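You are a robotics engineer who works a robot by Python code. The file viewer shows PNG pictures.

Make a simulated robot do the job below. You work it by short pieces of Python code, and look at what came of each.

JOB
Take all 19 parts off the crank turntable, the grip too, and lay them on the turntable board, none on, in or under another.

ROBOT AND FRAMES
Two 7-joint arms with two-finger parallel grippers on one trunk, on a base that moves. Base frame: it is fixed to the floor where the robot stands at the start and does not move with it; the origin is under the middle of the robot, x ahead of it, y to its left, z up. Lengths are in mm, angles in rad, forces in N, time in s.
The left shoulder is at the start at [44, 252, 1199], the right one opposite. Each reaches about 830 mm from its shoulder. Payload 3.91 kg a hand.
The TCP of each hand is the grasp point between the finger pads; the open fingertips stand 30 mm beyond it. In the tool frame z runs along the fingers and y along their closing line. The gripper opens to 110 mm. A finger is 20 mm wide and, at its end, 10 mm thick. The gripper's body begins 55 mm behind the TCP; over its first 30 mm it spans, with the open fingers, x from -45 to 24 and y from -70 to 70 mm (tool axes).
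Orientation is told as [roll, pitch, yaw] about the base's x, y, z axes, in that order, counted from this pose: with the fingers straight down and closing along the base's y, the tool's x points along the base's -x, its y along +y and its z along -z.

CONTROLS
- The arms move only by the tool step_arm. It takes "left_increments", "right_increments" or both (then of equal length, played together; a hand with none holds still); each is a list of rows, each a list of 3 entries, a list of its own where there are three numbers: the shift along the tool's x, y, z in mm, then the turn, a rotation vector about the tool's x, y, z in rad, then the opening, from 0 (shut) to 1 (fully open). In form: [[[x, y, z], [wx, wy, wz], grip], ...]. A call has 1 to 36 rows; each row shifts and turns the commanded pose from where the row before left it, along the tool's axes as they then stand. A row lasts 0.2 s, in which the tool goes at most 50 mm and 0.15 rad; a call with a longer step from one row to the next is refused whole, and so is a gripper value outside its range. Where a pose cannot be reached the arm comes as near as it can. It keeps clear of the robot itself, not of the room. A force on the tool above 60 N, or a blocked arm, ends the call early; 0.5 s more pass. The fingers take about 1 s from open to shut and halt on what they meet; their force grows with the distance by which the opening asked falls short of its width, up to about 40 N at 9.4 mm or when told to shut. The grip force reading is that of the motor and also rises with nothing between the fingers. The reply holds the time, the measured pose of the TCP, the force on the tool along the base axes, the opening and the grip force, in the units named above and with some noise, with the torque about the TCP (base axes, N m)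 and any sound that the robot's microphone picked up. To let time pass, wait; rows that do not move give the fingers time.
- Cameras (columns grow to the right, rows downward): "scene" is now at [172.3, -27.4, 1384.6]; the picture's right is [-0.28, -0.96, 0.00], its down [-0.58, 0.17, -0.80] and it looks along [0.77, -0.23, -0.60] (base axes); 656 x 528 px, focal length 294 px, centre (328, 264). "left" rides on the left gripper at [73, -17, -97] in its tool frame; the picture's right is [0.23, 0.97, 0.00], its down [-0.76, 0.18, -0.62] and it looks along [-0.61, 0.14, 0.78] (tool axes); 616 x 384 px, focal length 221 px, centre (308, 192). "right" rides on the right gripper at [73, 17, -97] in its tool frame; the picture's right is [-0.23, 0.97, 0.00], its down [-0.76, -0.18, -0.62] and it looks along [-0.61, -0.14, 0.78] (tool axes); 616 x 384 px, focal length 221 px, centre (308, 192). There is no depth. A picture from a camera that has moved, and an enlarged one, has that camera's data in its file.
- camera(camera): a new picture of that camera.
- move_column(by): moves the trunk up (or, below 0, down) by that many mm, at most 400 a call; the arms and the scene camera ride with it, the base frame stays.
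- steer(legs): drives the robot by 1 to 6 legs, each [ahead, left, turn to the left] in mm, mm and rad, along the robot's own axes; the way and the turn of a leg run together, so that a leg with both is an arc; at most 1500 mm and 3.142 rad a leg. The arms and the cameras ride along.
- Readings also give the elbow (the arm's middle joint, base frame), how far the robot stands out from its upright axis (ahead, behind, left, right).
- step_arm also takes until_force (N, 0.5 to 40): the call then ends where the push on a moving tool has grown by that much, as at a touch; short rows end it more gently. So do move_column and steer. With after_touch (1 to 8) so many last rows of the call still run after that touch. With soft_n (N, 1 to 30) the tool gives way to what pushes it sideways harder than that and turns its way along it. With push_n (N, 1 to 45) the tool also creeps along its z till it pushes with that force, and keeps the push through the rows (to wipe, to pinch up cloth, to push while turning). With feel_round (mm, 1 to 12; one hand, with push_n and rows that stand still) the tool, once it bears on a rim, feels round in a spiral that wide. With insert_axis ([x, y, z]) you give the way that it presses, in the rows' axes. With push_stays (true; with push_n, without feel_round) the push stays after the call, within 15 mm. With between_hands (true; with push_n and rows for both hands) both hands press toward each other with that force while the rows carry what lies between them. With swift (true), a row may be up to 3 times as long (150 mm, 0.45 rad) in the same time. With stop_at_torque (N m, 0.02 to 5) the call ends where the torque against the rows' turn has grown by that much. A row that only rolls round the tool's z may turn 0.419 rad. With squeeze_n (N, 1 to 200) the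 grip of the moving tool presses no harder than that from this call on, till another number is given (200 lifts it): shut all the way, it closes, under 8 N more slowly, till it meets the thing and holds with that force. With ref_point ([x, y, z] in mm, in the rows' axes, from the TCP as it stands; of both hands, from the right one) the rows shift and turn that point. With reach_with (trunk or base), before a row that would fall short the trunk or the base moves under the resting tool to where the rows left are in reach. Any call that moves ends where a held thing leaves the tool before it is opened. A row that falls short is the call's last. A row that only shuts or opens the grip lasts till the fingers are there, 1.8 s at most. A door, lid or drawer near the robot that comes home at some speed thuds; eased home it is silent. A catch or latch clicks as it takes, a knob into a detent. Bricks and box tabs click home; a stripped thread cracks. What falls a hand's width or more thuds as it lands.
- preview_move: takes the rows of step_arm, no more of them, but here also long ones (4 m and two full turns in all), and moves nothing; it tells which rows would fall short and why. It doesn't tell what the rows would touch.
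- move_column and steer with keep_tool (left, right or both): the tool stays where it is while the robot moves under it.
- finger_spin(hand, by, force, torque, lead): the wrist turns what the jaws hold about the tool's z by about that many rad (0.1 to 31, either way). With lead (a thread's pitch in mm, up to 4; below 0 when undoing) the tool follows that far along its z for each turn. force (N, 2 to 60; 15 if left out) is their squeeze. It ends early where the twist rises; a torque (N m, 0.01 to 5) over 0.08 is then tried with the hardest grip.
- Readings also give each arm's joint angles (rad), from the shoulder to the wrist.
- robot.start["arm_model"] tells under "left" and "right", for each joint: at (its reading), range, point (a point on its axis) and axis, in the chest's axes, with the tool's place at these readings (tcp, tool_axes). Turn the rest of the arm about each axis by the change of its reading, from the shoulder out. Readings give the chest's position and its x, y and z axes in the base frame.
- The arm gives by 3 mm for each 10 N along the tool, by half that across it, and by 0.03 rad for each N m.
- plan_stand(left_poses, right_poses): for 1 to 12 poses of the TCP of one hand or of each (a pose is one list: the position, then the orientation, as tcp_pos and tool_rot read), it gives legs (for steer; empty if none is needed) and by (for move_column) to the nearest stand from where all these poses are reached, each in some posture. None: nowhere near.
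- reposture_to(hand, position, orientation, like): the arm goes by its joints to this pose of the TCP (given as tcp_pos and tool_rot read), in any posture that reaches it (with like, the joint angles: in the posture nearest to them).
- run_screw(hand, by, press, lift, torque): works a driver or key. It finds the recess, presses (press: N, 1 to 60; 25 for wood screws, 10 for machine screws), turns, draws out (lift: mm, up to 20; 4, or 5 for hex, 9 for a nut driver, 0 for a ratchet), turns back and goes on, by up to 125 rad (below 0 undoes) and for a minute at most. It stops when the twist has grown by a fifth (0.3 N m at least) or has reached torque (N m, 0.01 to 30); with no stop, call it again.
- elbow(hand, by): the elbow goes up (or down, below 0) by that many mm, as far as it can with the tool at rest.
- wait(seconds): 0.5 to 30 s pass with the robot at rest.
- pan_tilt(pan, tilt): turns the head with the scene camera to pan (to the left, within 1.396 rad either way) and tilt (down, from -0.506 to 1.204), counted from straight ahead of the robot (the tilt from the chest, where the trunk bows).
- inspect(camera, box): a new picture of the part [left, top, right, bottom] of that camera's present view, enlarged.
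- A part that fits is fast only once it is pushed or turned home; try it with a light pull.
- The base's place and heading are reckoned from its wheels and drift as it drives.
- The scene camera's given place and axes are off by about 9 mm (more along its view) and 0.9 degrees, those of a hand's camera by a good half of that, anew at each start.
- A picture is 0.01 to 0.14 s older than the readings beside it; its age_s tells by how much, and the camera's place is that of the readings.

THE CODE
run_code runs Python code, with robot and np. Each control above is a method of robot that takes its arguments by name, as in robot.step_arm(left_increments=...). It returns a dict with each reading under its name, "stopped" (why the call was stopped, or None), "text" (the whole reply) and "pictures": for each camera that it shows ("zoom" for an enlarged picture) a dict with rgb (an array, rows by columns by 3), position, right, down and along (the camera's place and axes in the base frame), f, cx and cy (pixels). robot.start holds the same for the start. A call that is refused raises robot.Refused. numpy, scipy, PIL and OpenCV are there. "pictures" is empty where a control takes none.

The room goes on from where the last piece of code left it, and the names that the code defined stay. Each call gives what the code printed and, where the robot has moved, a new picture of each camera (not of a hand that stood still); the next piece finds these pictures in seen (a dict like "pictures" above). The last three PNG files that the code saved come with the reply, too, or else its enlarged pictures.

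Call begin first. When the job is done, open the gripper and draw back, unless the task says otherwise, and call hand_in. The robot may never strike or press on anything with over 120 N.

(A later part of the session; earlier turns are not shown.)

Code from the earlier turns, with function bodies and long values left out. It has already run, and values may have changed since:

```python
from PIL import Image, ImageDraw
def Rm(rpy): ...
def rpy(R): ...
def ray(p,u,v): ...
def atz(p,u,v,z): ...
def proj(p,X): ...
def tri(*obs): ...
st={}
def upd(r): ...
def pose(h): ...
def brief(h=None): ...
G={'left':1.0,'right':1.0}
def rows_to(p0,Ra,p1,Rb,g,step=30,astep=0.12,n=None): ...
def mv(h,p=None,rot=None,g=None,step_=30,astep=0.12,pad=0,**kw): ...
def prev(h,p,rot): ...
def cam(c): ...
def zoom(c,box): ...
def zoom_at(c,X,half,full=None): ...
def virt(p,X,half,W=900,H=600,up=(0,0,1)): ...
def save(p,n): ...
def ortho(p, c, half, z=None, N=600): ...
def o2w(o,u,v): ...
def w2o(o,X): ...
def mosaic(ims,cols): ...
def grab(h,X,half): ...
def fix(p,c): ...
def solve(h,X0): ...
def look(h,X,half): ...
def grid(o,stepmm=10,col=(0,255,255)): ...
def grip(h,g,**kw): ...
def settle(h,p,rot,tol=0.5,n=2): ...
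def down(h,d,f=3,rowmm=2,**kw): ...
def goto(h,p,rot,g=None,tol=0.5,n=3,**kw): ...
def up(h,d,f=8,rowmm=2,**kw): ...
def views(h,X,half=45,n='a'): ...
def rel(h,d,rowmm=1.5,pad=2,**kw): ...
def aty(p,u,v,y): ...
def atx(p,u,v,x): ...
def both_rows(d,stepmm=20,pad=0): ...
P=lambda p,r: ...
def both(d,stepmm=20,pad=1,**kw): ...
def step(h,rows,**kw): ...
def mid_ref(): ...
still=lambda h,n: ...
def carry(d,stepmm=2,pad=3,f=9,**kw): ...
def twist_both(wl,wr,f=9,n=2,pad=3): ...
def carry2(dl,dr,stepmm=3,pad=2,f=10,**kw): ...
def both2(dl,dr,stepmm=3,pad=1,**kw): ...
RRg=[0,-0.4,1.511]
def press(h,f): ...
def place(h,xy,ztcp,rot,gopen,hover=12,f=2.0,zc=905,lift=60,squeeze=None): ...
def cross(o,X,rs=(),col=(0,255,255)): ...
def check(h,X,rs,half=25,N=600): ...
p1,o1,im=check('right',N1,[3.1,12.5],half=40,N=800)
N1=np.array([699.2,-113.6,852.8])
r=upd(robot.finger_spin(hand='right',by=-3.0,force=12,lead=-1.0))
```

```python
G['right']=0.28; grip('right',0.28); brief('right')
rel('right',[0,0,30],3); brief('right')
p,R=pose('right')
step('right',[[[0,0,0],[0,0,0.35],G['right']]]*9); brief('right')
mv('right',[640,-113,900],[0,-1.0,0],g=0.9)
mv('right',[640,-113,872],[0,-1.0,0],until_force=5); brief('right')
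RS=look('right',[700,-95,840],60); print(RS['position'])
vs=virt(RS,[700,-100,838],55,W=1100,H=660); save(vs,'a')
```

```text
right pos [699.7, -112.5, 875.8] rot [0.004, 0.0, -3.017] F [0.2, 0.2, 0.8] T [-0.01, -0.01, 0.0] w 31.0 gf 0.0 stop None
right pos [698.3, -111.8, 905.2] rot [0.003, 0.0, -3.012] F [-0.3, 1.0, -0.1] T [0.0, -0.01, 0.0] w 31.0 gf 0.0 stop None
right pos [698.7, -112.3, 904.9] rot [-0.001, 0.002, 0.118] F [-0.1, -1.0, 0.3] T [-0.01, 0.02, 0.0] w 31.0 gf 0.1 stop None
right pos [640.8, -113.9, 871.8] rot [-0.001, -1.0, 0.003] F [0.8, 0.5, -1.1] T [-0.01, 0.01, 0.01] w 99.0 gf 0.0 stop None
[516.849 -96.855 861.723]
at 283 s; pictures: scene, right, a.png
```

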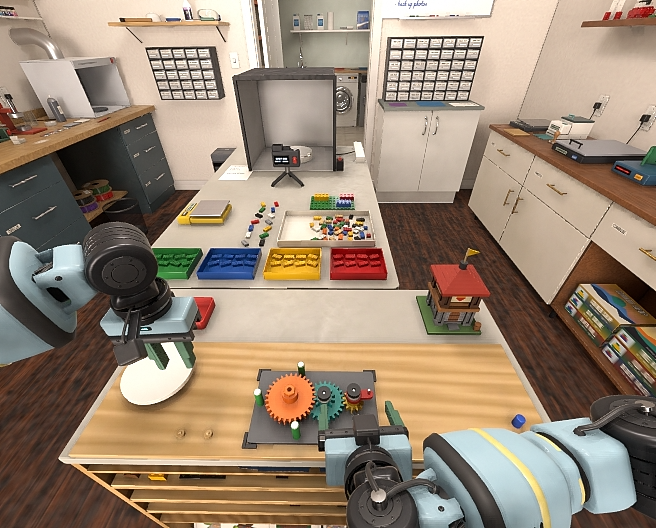

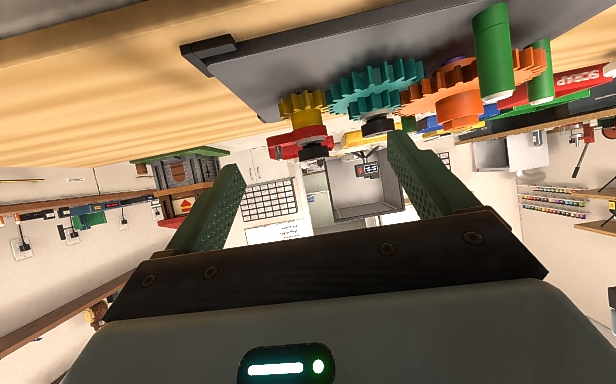

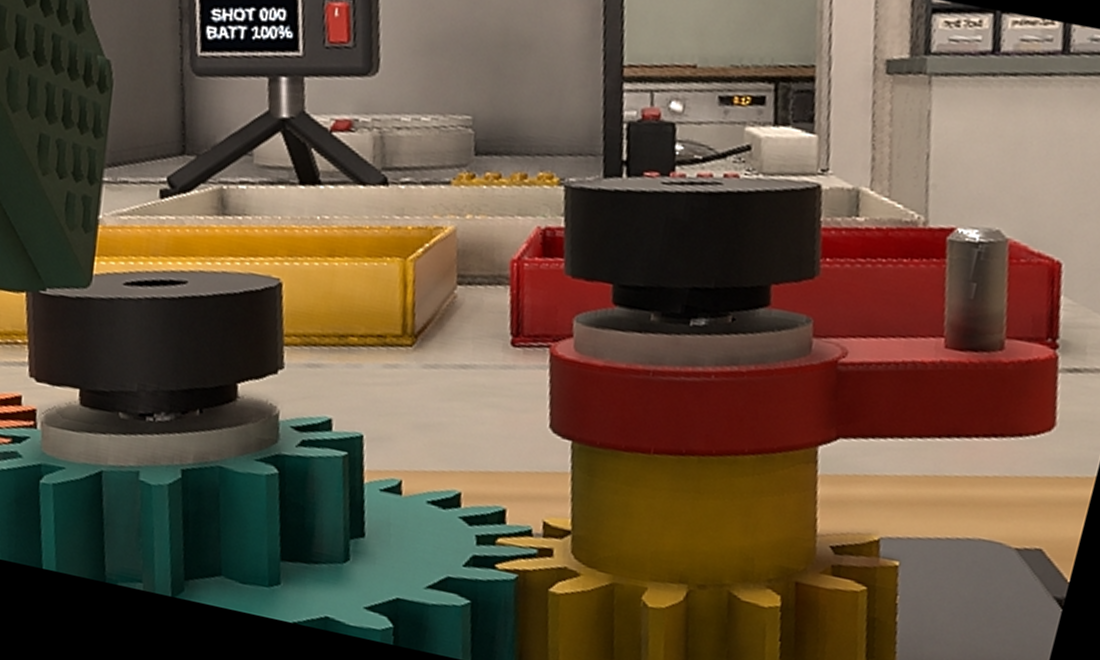

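```python
for n,(u,v) in dict(nut=(692,184),pin=(977,232),wash=(692,320),crank=(977,348),nut2=(155,283),wash2=(158,412)).items(): print(n,atx(vs,u,v,700 if '2' not in n else 703))
mv('right',[640,-113,915],[0,-1.0,0])
mv('right',N1+[0,0,60],[0,0,1.5],g=0.02)
goto('right',N1+[0,0,38],[0,0,1.5],tol=0.7)
down('right',14,2,0.8); brief('right'); zt=pose('right')[0][2]
rel('right',[0,0,5],2); grip('right',0.31)
goto('right',[N1[0],N1[1],zt-4.0],[0,0,1.5],tol=0.5); brief('right')
r=upd(robot.finger_spin(hand='right',by=-12.6,force=12,lead=-1.0)); brief('right'); print(r['text'].split('stops so far')[1])
```

```text
nut [ 700.    -114.077  852.561]
pin [ 700.    -142.584  847.759]
wash [ 700.    -114.211  838.977]
crank [ 700.    -142.932  836.08 ]
nut2 [703.    -60.178 842.483]
wash2 [703.    -60.121 829.279]
  !! ["stopped in row 12 (right hand): the force on the tool changed by as much as was asked; the commanded pose now lies on the row's line, as far along as the tool got"]
right pos [698.3, -113.3, 883.1] rot [0.003, 0.001, 1.498] F [-0.4, -0.9, -0.5] T [-0.01, -0.02, -0.02] w 3.6 gf 0.1 stop stopped in row 12 (right hand): the force on the tool changed by as much as was asked; the commanded pose now lies on the row's line, as far along as the tool got
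right pos [701.5, -112.9, 878.8] rot [0.004, -0.001, 1.498] F [0.0, 0.0, -0.4] T [-0.05, 0.0, 0.03] w 33.8 gf 0.1 stop None
right pos [699.1, -113.0, 882.1] rot [0.004, -0.002, 1.527] F [0.4, 0.1, -0.2] T [-0.03, 0.0, 0.04] w 39.3 gf 0.1 stop None
: 2
fingers rolled: -12.601
strokes: 7
at 363 s; pictures: scene, right
```

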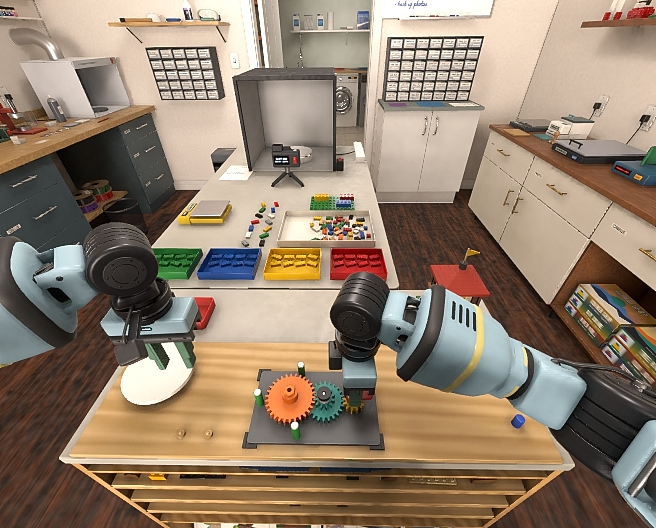

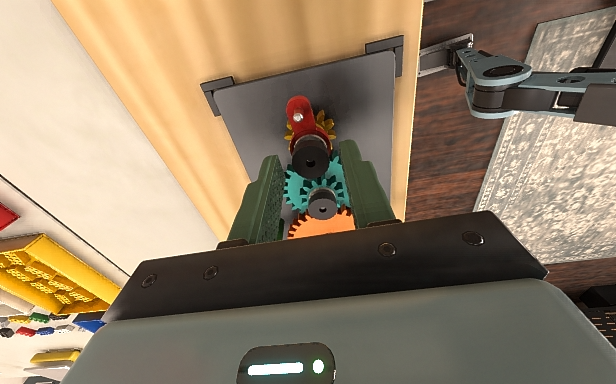

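```python
print(st['right_elbow'],st['right_joint angles'])
p2=look('right',N1,40); v2=virt(p2,N1-[0,0,8],28,W=700,H=700)
save(mosaic([v2,cross(ortho(p2,N1+[0,0,2],25,N=700),N1,[3.1,12.5])],2),'a')
```

```text
[553.4, -382.2, 1018.0] [1.428, 0.274, -1.178, 1.621, 1.054, -1.798, -0.372]
at 363 s; pictures: a.png
```

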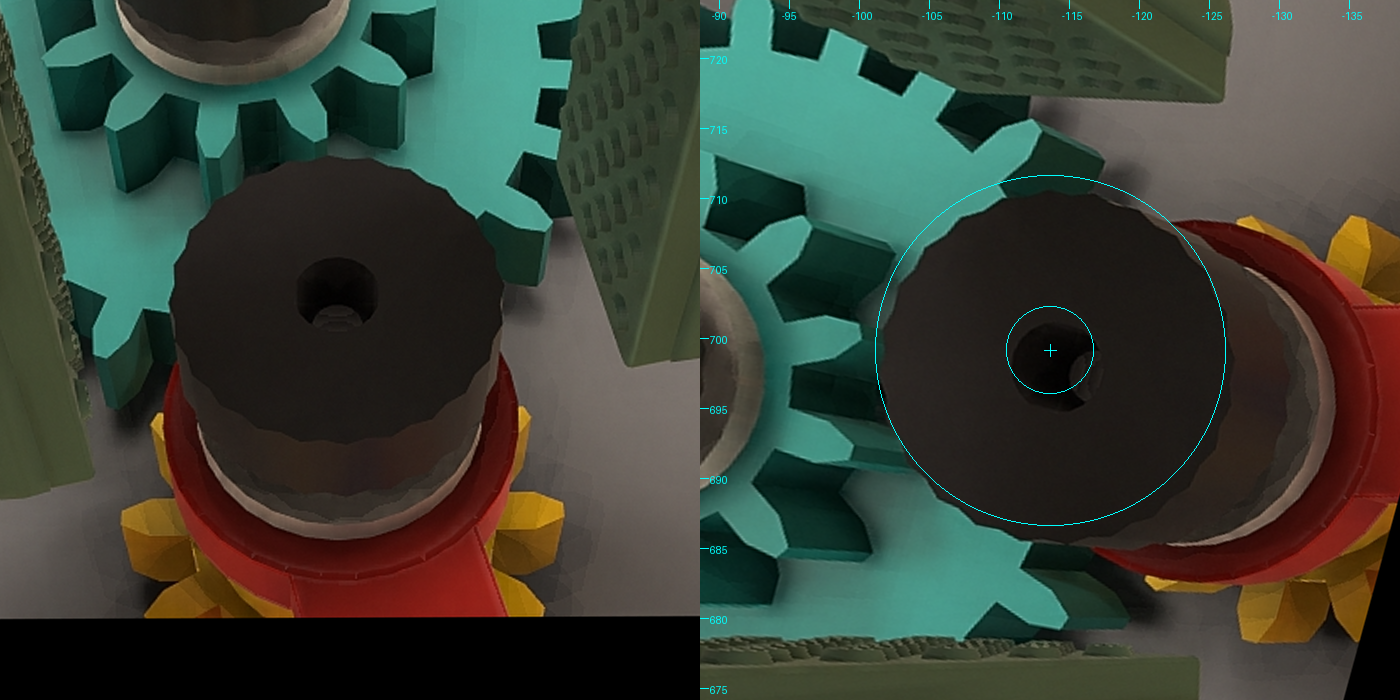

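```python
goto('right',[698.8,-113.6,880.0],[0,0,1.527],tol=0.5); brief('right')
r=upd(robot.finger_spin(hand='right',by=-31,force=12,lead=-1.0)); brief('right'); print(r['text'].split('stops so far')[1]);print(st['right_elbow'])
```

```text
right pos [699.0, -113.7, 879.9] rot [-0.005, 0.0, 1.527] F [-0.5, 0.6, -0.5] T [-0.02, -0.02, 0.01] w 34.2 gf 0.0 stop None
right pos [698.2, -112.6, 887.9] rot [0.007, -0.004, -2.47] F [-0.4, -0.7, 0.6] T [0.0, -0.03, -0.02] w 24.3 gf 11.7 stop it has come off its thread and is still held
: 2
fingers rolled: -14.835
strokes: 6
stopped: it has come off its thread and is still held
[568.6, -391.7, 1051.1]
at 423 s; pictures: scene, right
```

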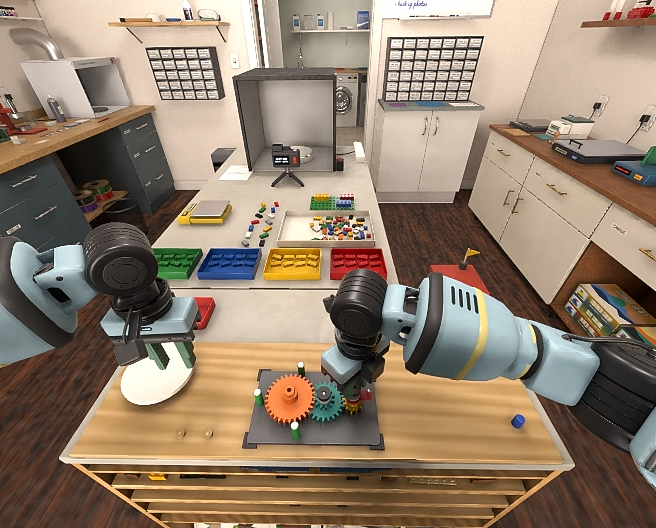

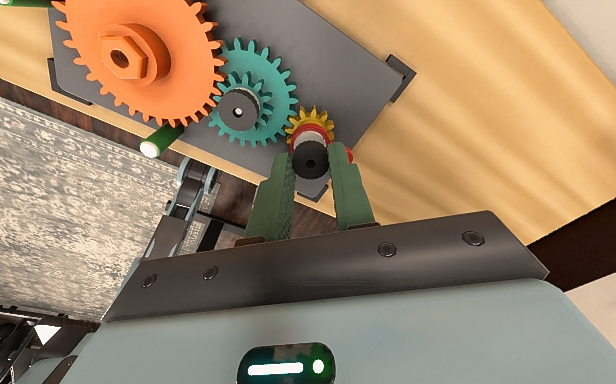

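```python
G['right']=0
up('right',20,3,1.5,squeeze_n=12); brief('right')
def roll_to(h,yaw,cur):
    d=yaw-cur; n=int(np.ceil(abs(d)/0.3)); step(h,[[[0,0,0],[0,0,-d/n],G[h]]]*n)
if not st['stopped']:
    rel('right',[0,0,15],5,pad=0)
    roll_to('right',0.8,st['right_tool_rot'][2]+2*np.pi); brief('right')
    _=views('right',pose('right')[0]-[0,0,35],35)
```

```text
right pos [697.0, -113.7, 906.3] rot [0.007, -0.004, -2.47] F [0.2, -0.4, 0.3] T [0.03, 0.01, 0.01] w 24.3 gf 11.1 stop None
right pos [697.9, -113.0, 923.1] rot [-0.007, 0.006, 0.798] F [0.2, 0.2, -0.1] T [0.01, -0.04, -0.01] w 24.3 gf 11.3 stop None
at 430 s; pictures: scene, right, a.png
```

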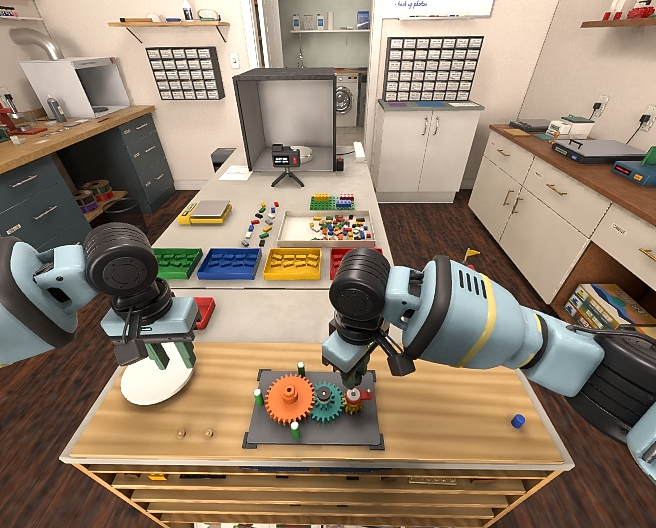

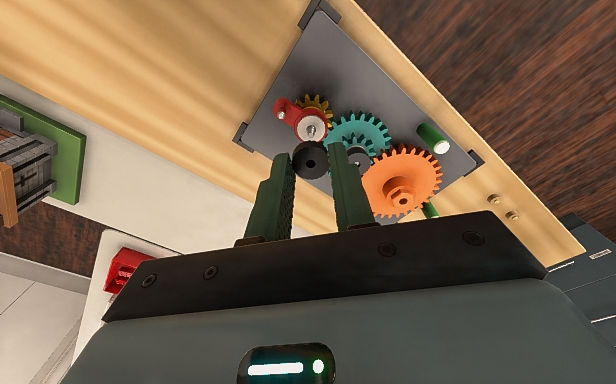

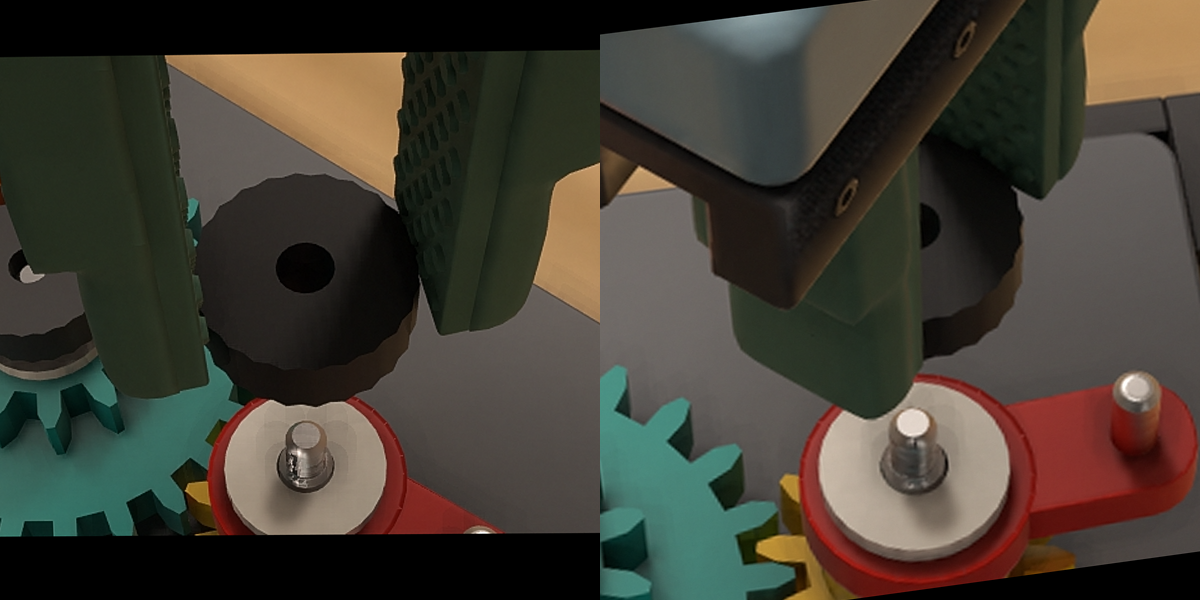

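```python
place('right',(705,-420),830,[0,0,0.5],0.33)
save(virt(look('right',[690,-420,795],70),[690,-420,795],60),'a')
mv('right',[703,-300,930],[0,0,0.8])
N2=np.array([702.6,-60.3,842.5])
goto('right',N2+[0,0,62],[0,0,0.8],g=0.36); brief('right')
p1,o1,im=check('right',N2,[3.1,12.5],half=40,N=800); save(im,'b')
```

```text
!! ["stopped in row 15 (right hand): the force on the tool changed by as much as was asked; the commanded pose now lies on the row's line, as far along as the tool got"]
right pos [705.1, -419.5, 829.4] rot [-0.001, -0.007, 0.499] F [0.1, -0.2, 0.8] T [-0.02, 0.0, 0.0] w 24.3 gf 10.8 stop stopped in row 15 (right hand): the force on the tool changed by as much as was asked; the commanded pose now lies on the row's line, as far along as the tool got
right pos [704.7, -420.1, 890.3] rot [-0.001, -0.007, 0.499] F [-0.1, -0.4, -0.1] T [0.01, 0.01, 0.0] w 36.2 gf 0.0 stop None
right pos [702.6, -61.5, 904.9] rot [0.0, 0.005, 0.799] F [0.3, 0.4, 0.5] T [-0.01, -0.02, 0.01] w 39.7 gf 0.0 stop None
at 447 s; pictures: scene, right, a.png, b.png
```

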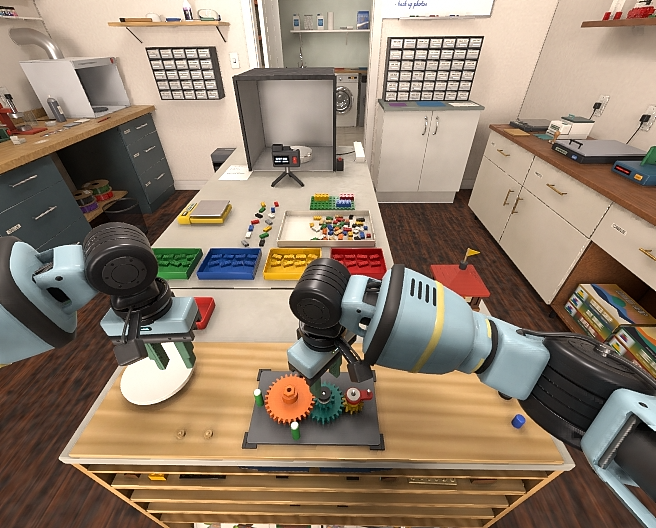

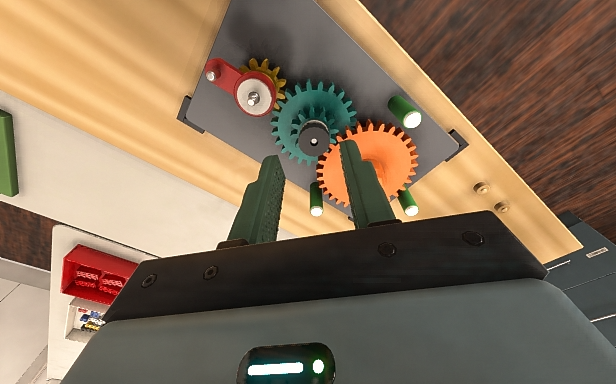

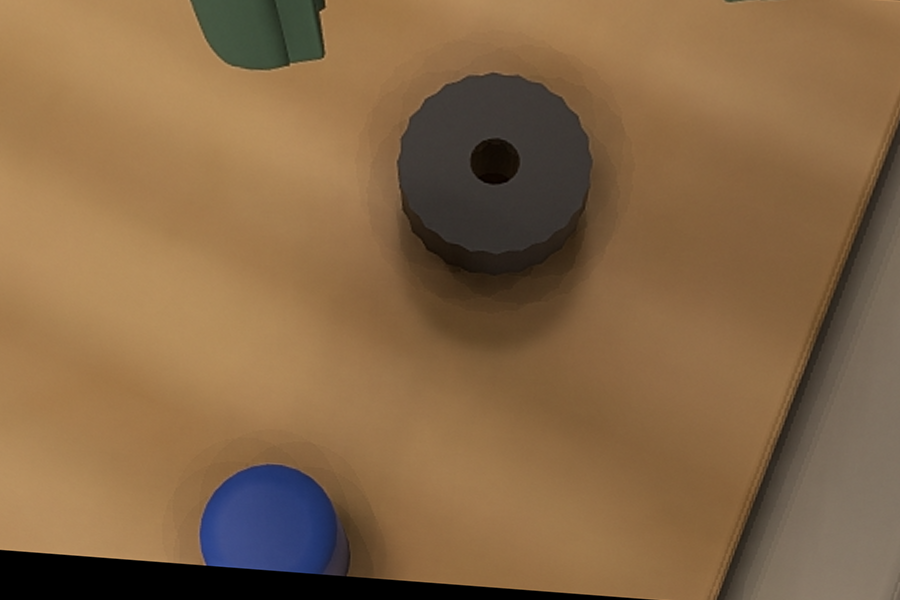

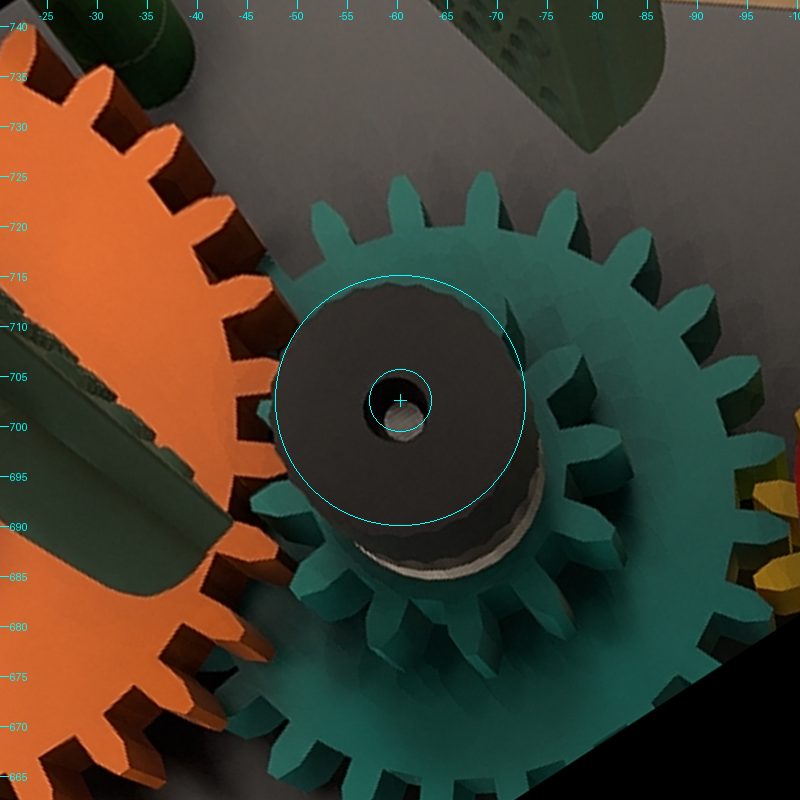

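```python
N2=np.array([702.0,-59.9,842.5])
goto('right',N2+[0,0,40],[0,0,0.8],g=0.33,tol=0.7)
down('right',16,3,2)
goto('right',N2+[0,0,23.5],[0,0,0.8],tol=0.5); brief('right')
r=upd(robot.finger_spin(hand='right',by=-31,force=12,lead=-1.0)); brief('right'); print(r['text'].split('stops so far')[1]);print(st['right_elbow'],st['right_joint angles'])
```

```text
right pos [700.2, -59.9, 867.5] rot [0.006, 0.0, 0.797] F [0.2, 0.5, -0.4] T [0.02, -0.05, 0.0] w 36.3 gf 0.1 stop None
right pos [700.2, -59.1, 868.8] rot [-0.006, -0.016, -2.323] F [-0.2, -0.1, 0.6] T [-0.05, 0.01, 0.0] w 39.0 gf 0.1 stop None
: 2
fingers rolled: -12.566
strokes: 8
[579.1, -339.5, 1057.6] [1.6, 0.159, -1.435, 1.466, 1.211, -1.616, -2.712]
at 516 s; pictures: scene, right
```

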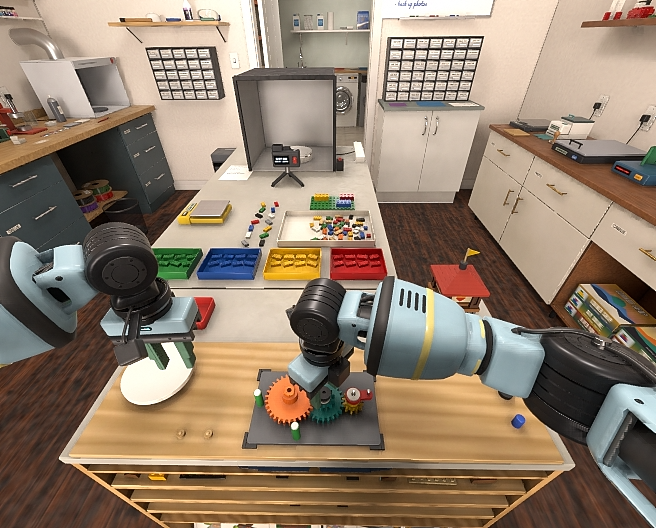

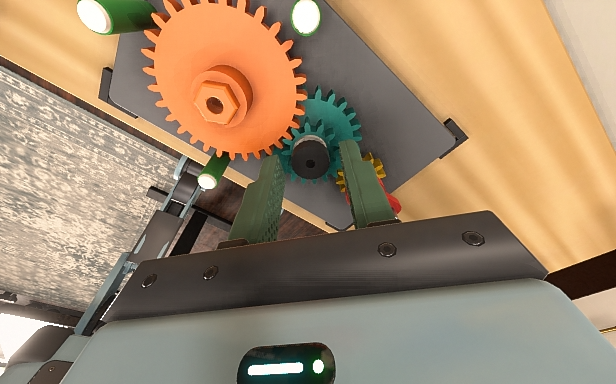

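```python
G['right']=0.33
roll_to('right',1.5,st['right_tool_rot'][2]+2*np.pi)
goto('right',N2+[0,0,25.5],[0,0,1.5],tol=0.6); brief('right')
r=upd(robot.finger_spin(hand='right',by=-31,force=12,lead=-1.0)); brief('right'); print(r['text'].split('stops so far')[1]);print(st['right_elbow'],st['right_joint angles'])
```

```text
right pos [702.2, -60.4, 869.0] rot [0.003, 0.001, 1.497] F [-0.8, 0.3, 0.1] T [0.04, 0.0, -0.04] w 36.0 gf 0.1 stop None
right pos [701.5, -58.3, 875.8] rot [0.002, 0.008, -2.33] F [0.3, -0.1, 0.2] T [0.0, 0.0, 0.02] w 24.4 gf 11.7 stop it has come off its thread and is still held
: 2
fingers rolled: -18.151
strokes: 7
stopped: it has come off its thread and is still held
[573.6, -337.9, 1045.8] [1.552, 0.157, -1.354, 1.491, 1.143, -1.667, -2.716]
at 592 s; pictures: scene, right
```

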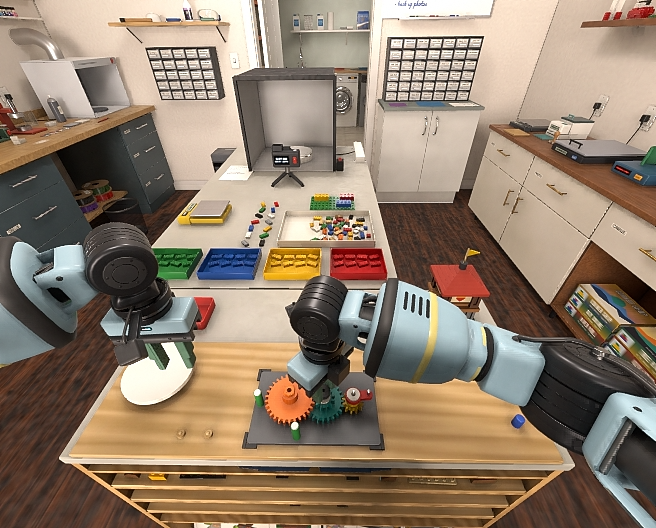

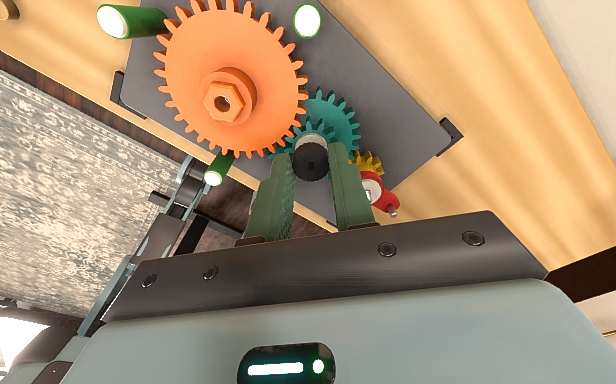

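```python
G['right']=0
up('right',20,3,1.5,squeeze_n=12); brief('right')
if not st['stopped']:
    rel('right',[0,0,25],5,pad=0)
    roll_to('right',0.8,st['right_tool_rot'][2]+2*np.pi); brief('right')
    place('right',(708,-362),829.5,[0,0,0.5],0.33)
    W1=np.array([699.2,-113.6,839.0])
    mv('right',[703,-300,930],[0,0,1.5])
    goto('right',W1+[0,0,60],[0,0,1.51],g=0.3); brief('right')
    p1,o1,im=check('right',W1,[4,12],half=35,N=700); save(im,'b')
```

```text
right pos [702.3, -58.9, 895.4] rot [0.002, 0.008, -2.33] F [-0.2, 0.0, 0.2] T [-0.02, 0.0, 0.0] w 24.4 gf 10.8 stop None
right pos [702.6, -58.4, 921.2] rot [0.001, -0.004, 0.802] F [-0.6, -1.0, 0.5] T [0.06, -0.01, -0.04] w 24.4 gf 11.4 stop None
  !! ["stopped in row 15 (right hand): the force on the tool changed by as much as was asked; the commanded pose now lies on the row's line, as far along as the tool got"]
right pos [706.3, -361.1, 827.8] rot [-0.001, -0.001, 0.499] F [-0.8, -0.3, 0.3] T [0.02, -0.01, -0.01] w 24.4 gf 11.1 stop stopped in row 15 (right hand): the force on the tool changed by as much as was asked; the commanded pose now lies on the row's line, as far along as the tool got
right pos [706.3, -363.7, 887.2] rot [-0.003, -0.003, 0.499] F [0.0, -0.3, 0.7] T [-0.01, 0.0, 0.01] w 36.5 gf 0.0 stop None
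right pos [698.4, -111.9, 899.3] rot [0.002, 0.003, 1.507] F [0.5, -0.3, -0.2] T [-0.01, 0.01, 0.02] w 33.4 gf 0.1 stop None
at 617 s; pictures: scene, right, b.png
```

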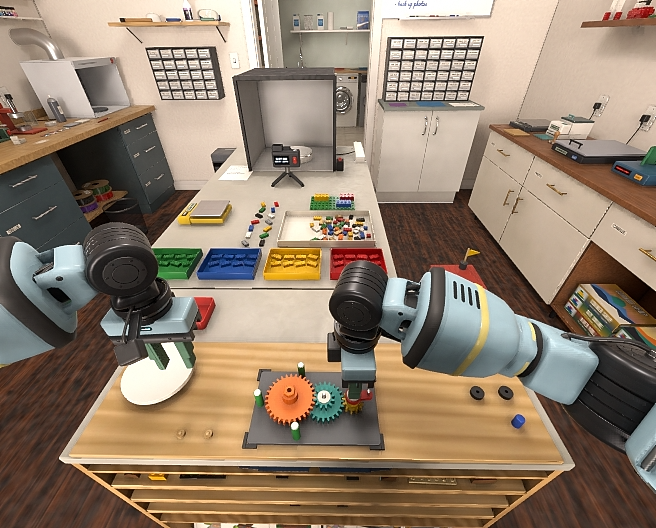

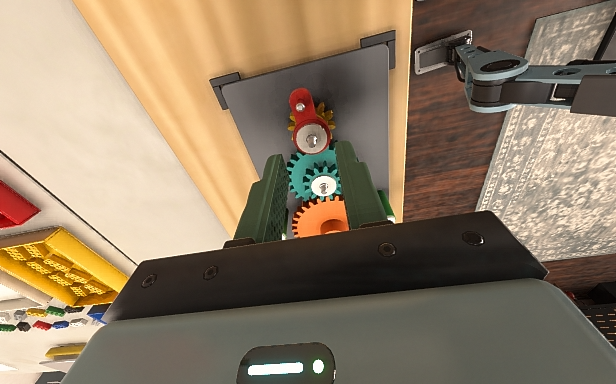

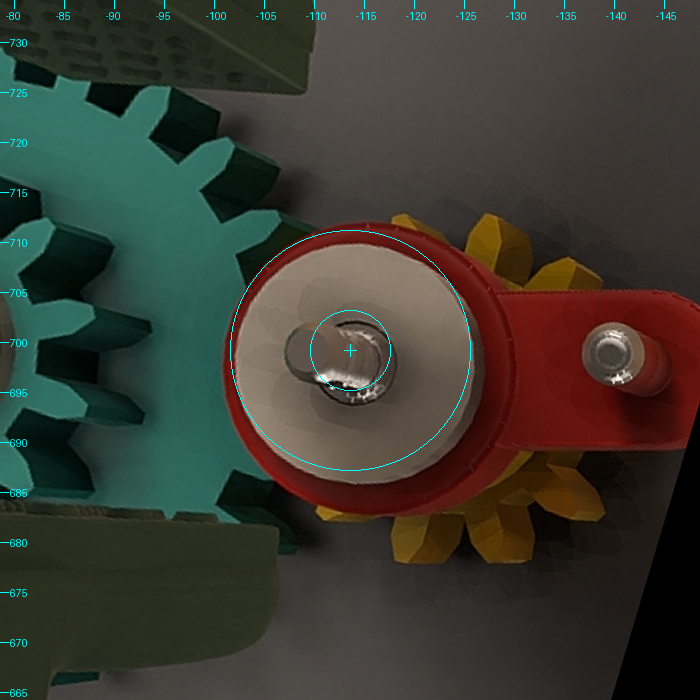

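```python
W1=np.array([698.2,-113.9,839.0]); Y=[0,0,1.51]
goto('right',W1+[0,0,36],Y,g=0.3,tol=0.5); brief('right')
mv('right',W1+[0,0,29],Y,step_=1.5,until_force=2.5); brief('right')
grip('right',26.3/110); brief('right')
down('right',4,1.5,0.4); brief('right')
_=views('right',W1,25)
```

```text
right pos [697.1, -112.8, 875.0] rot [0.001, 0.004, 1.516] F [0.0, -1.0, -0.5] T [0.0, -0.02, -0.02] w 33.4 gf 0.0 stop None
right pos [698.9, -114.8, 867.5] rot [-0.007, 0.004, 1.505] F [0.3, -0.4, 0.9] T [-0.02, -0.02, 0.02] w 33.4 gf 0.1 stop None
right pos [698.8, -114.7, 867.4] rot [-0.007, -0.001, 1.506] F [-0.2, 0.3, -0.3] T [0.03, -0.03, 0.03] w 27.4 gf 0.0 stop None
  !! ["stopped in row 6 (right hand): the force on the tool changed by as much as was asked; the commanded pose now lies on the row's line, as far along as the tool got"]
right pos [698.2, -114.0, 867.1] rot [-0.007, -0.001, 1.506] F [0.9, -0.2, 0.0] T [-0.04, 0.01, -0.03] w 27.5 gf 0.1 stop stopped in row 6 (right hand): the force on the tool changed by as much as was asked; the commanded pose now lies on the row's line, as far along as the tool got
at 623 s; pictures: scene, right, a.png
```

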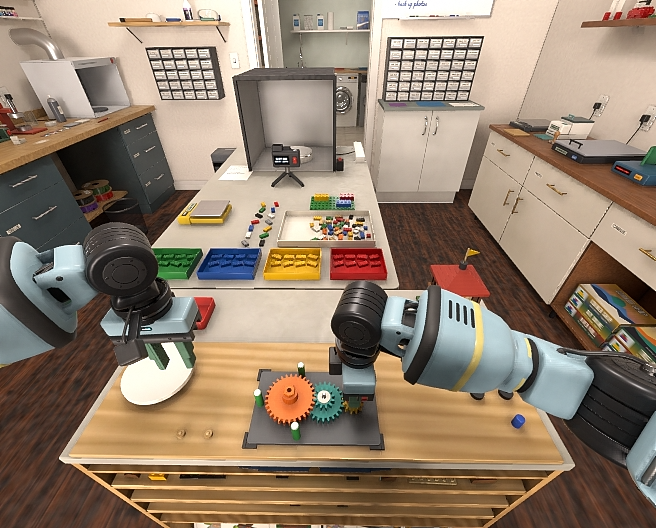

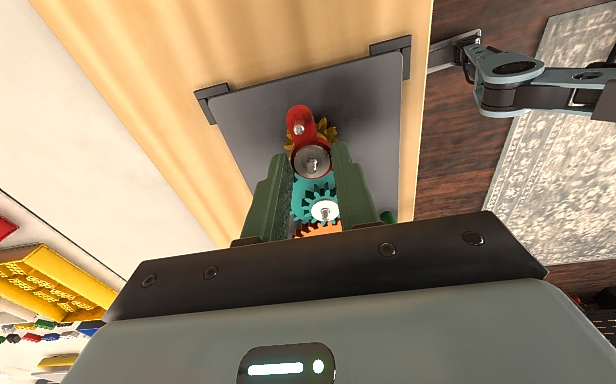

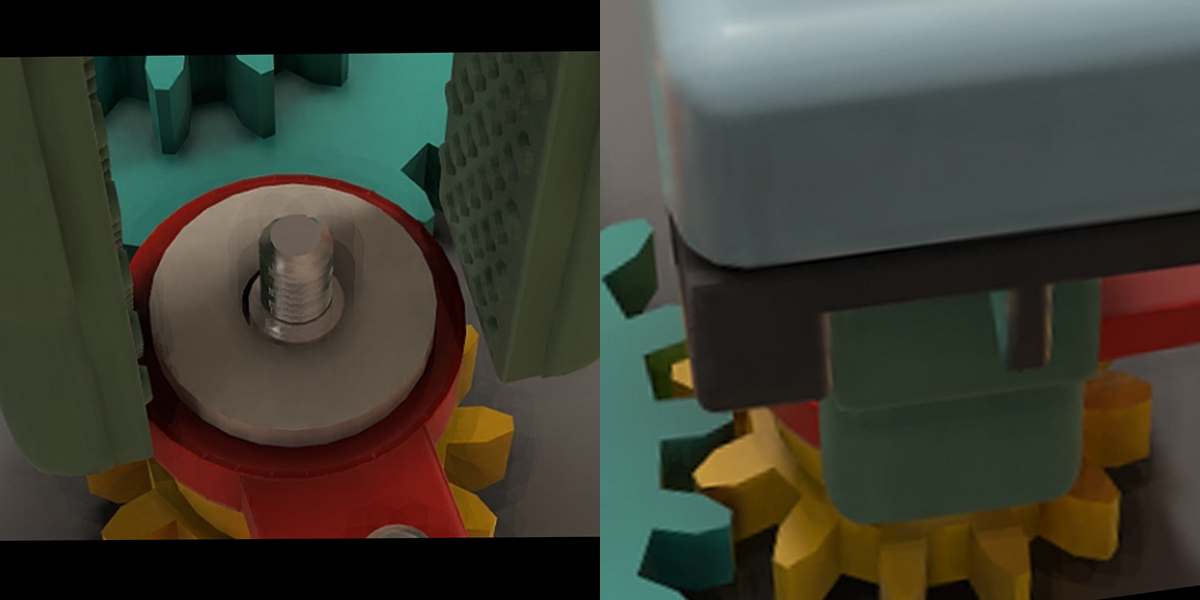

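```python
grip('right',0,squeeze_n=10); brief('right')
up('right',20,3,1.0); brief('right')
_=views('right',pose('right')[0]-[0,0,35],28)
```

```text
right pos [698.1, -114.1, 867.2] rot [-0.007, -0.001, 1.506] F [-0.2, 0.0, 0.7] T [0.0, -0.02, 0.01] w 23.5 gf 7.8 stop None
right pos [698.8, -113.2, 885.7] rot [-0.007, -0.001, 1.506] F [-0.2, 0.9, 0.5] T [-0.01, 0.01, -0.01] w 23.5 gf 7.0 stop None
at 628 s; pictures: scene, right, a.png
```

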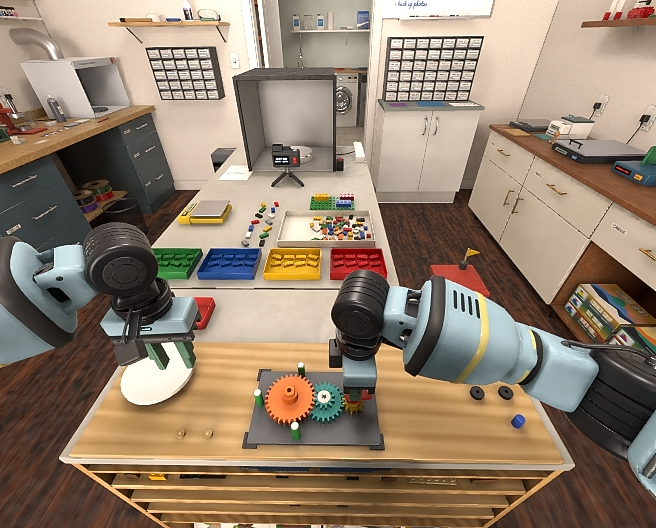

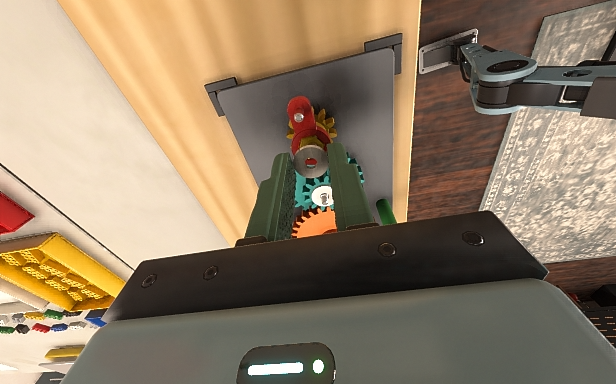

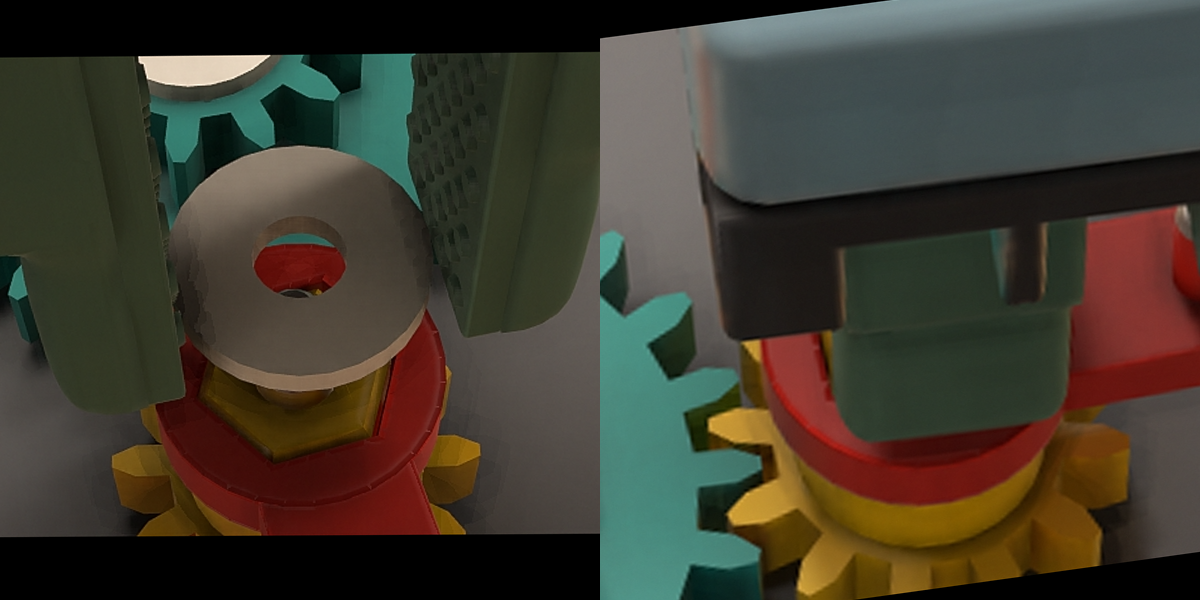

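```python
place('right',(648,-360),822.7,Y,0.3)
save(virt(look('right',[670,-380,795],70),[670,-380,795],60),'a')
W2=np.array([701.5,-60,829.2])
mv('right',[680,-300,915],Y)
mv('right',[700,-60,915],Y)
goto('right',W2+[0,0,62],Y,g=0.3); brief('right')
p1,o1,im=check('right',W2,[4,12],half=35,N=700); save(im,'b')
```

```text
!! ["stopped in row 15 (right hand): the force on the tool changed by as much as was asked; the commanded pose now lies on the row's line, as far along as the tool got"]
right pos [647.1, -357.8, 821.1] rot [-0.001, 0.0, 1.504] F [0.1, -0.1, -0.3] T [0.01, 0.05, 0.01] w 23.5 gf 7.7 stop stopped in row 15 (right hand): the force on the tool changed by as much as was asked; the commanded pose now lies on the row's line, as far along as the tool got
right pos [645.6, -358.3, 880.6] rot [-0.001, 0.0, 1.504] F [0.2, 0.1, 0.6] T [0.02, -0.01, -0.02] w 33.7 gf 0.0 stop None
right pos [700.7, -60.0, 892.7] rot [-0.007, -0.002, 1.513] F [0.8, 0.0, -0.4] T [-0.02, -0.01, 0.01] w 33.7 gf 0.0 stop None
at 646 s; pictures: scene, right, a.png, b.png
```

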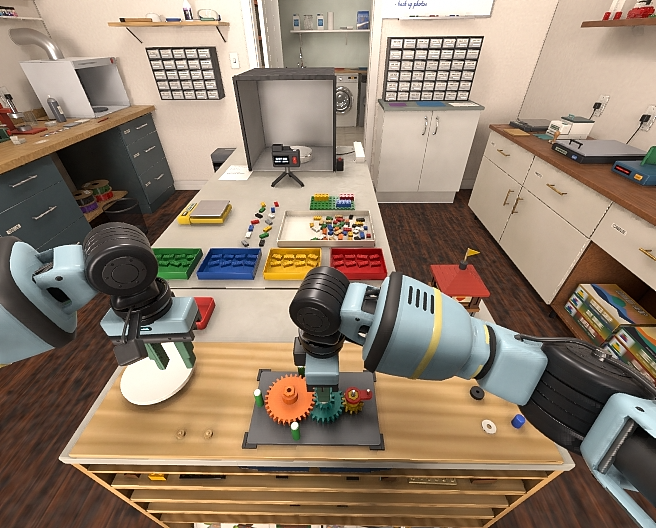

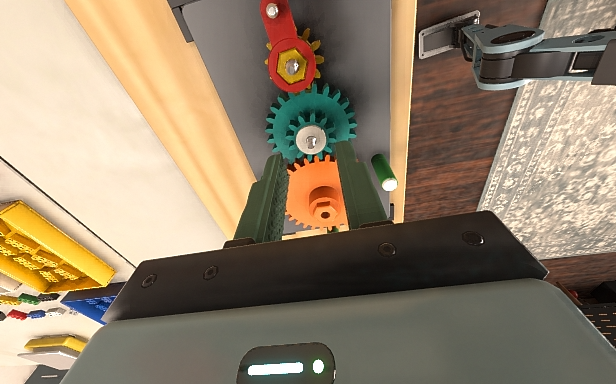

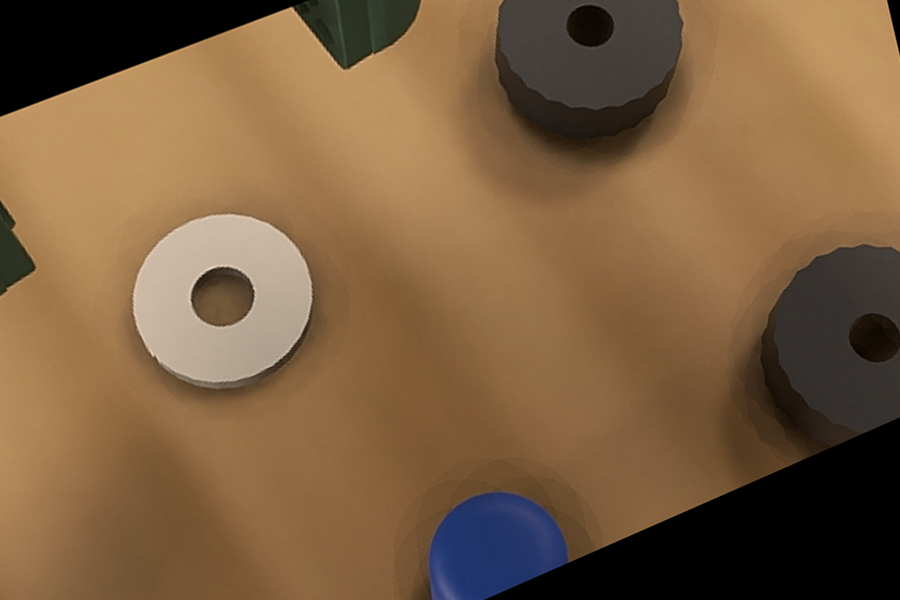

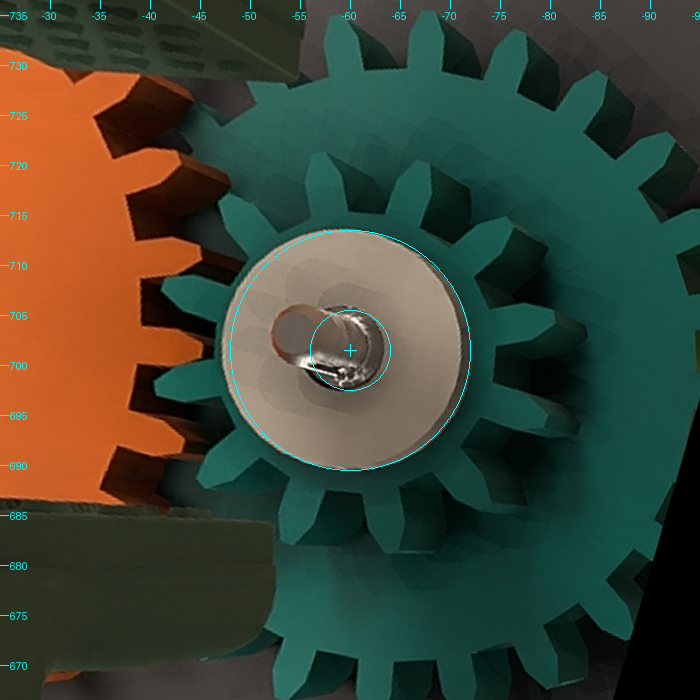

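```python
W2=np.array([701.6,-59.7,829.2])
goto('right',W2+[0,0,36],Y,g=0.28,tol=0.6); brief('right')
down('right',12,1.5,0.6); brief('right')
grip('right',0,squeeze_n=10); brief('right')
up('right',22,3,1.0); brief('right')
_=views('right',pose('right')[0]-[0,0,35],28)
```

```text
right pos [700.5, -60.9, 864.8] rot [0.002, 0.008, 1.514] F [0.5, 0.4, -0.2] T [-0.04, -0.02, -0.01] w 30.5 gf 0.2 stop None
  !! ["stopped in row 14 (right hand): the force on the tool changed by as much as was asked; the commanded pose now lies on the row's line, as far along as the tool got"]
right pos [699.4, -59.4, 856.9] rot [0.002, 0.008, 1.514] F [0.9, 0.6, -0.2] T [0.02, 0.05, 0.0] w 30.8 gf 0.5 stop stopped in row 14 (right hand): the force on the tool changed by as much as was asked; the commanded pose now lies on the row's line, as far along as the tool got
right pos [701.6, -59.5, 856.8] rot [0.0, 0.007, 1.511] F [1.7, 0.4, 0.2] T [0.0, -0.04, 0.01] w 22.9 gf 7.1 stop None
right pos [701.2, -58.9, 879.0] rot [0.0, 0.007, 1.512] F [-0.7, 0.0, -0.4] T [0.01, 0.0, 0.0] w 22.8 gf 6.9 stop None
at 657 s; pictures: scene, right, a.png
```

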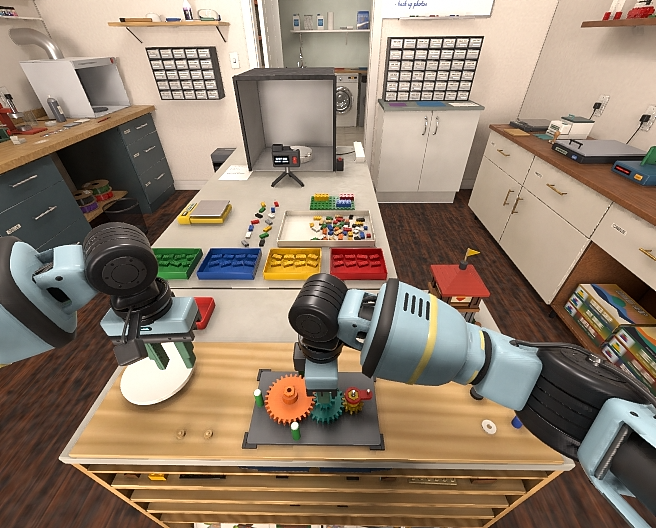

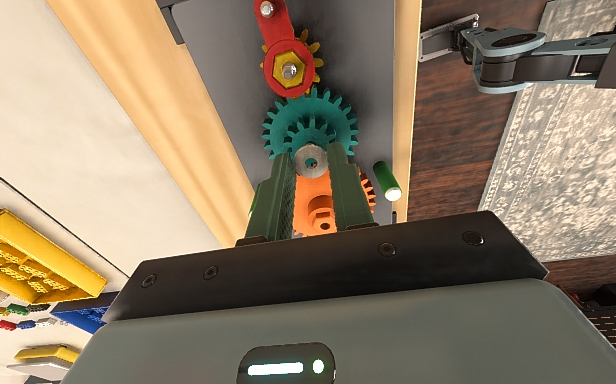

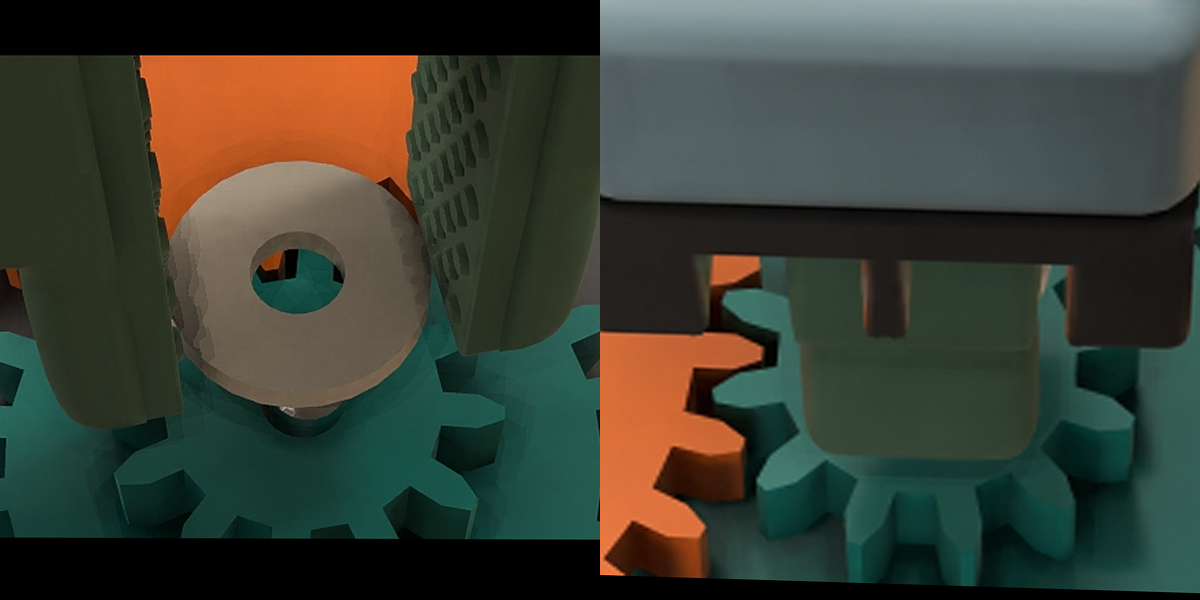

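```python
place('right',(650,-305),822.0,Y,0.3)
K=np.array([698.2,-114.3,836.0])
mv('right',[670,-280,910],Y)
mv('right',K+[0,0,70],Y,g=0.36)
goto('right',K+[0,0,40],Y,tol=0.7); brief('right')
down('right',16.5,3,1.5); brief('right')
grip('right',0,squeeze_n=15); brief('right')
up('right',4,3,0.7); brief('right')
_=views('right',K,35)
```

```text
!! ["stopped in row 14 (right hand): the force on the tool changed by as much as was asked; the commanded pose now lies on the row's line, as far along as the tool got"]
right pos [649.9, -304.6, 821.4] rot [-0.001, -0.002, 1.514] F [0.0, 0.3, -0.1] T [0.0, -0.02, 0.0] w 22.8 gf 7.3 stop stopped in row 14 (right hand): the force on the tool changed by as much as was asked; the commanded pose now lies on the row's line, as far along as the tool got
right pos [650.0, -304.7, 881.7] rot [0.0, -0.001, 1.514] F [0.3, -1.0, 0.0] T [-0.02, -0.01, -0.01] w 33.2 gf 0.1 stop None
right pos [697.8, -115.8, 875.4] rot [-0.003, 0.003, 1.503] F [0.4, -0.9, 0.4] T [-0.03, -0.01, 0.01] w 39.4 gf 0.1 stop None
right pos [697.1, -116.2, 859.0] rot [-0.003, 0.003, 1.503] F [0.5, 0.1, -0.6] T [0.02, 0.0, -0.01] w 39.4 gf 0.0 stop None
right pos [696.9, -116.2, 858.9] rot [-0.003, 0.003, 1.503] F [-0.1, -0.3, 0.4] T [0.01, 0.05, 0.0] w 31.2 gf 11.7 stop None
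right pos [697.2, -116.1, 865.0] rot [0.004, 0.003, 1.502] F [0.0, -0.5, 0.4] T [0.0, 0.02, 0.03] w 31.2 gf 12.0 stop None
at 679 s; pictures: scene, right, a.png
```

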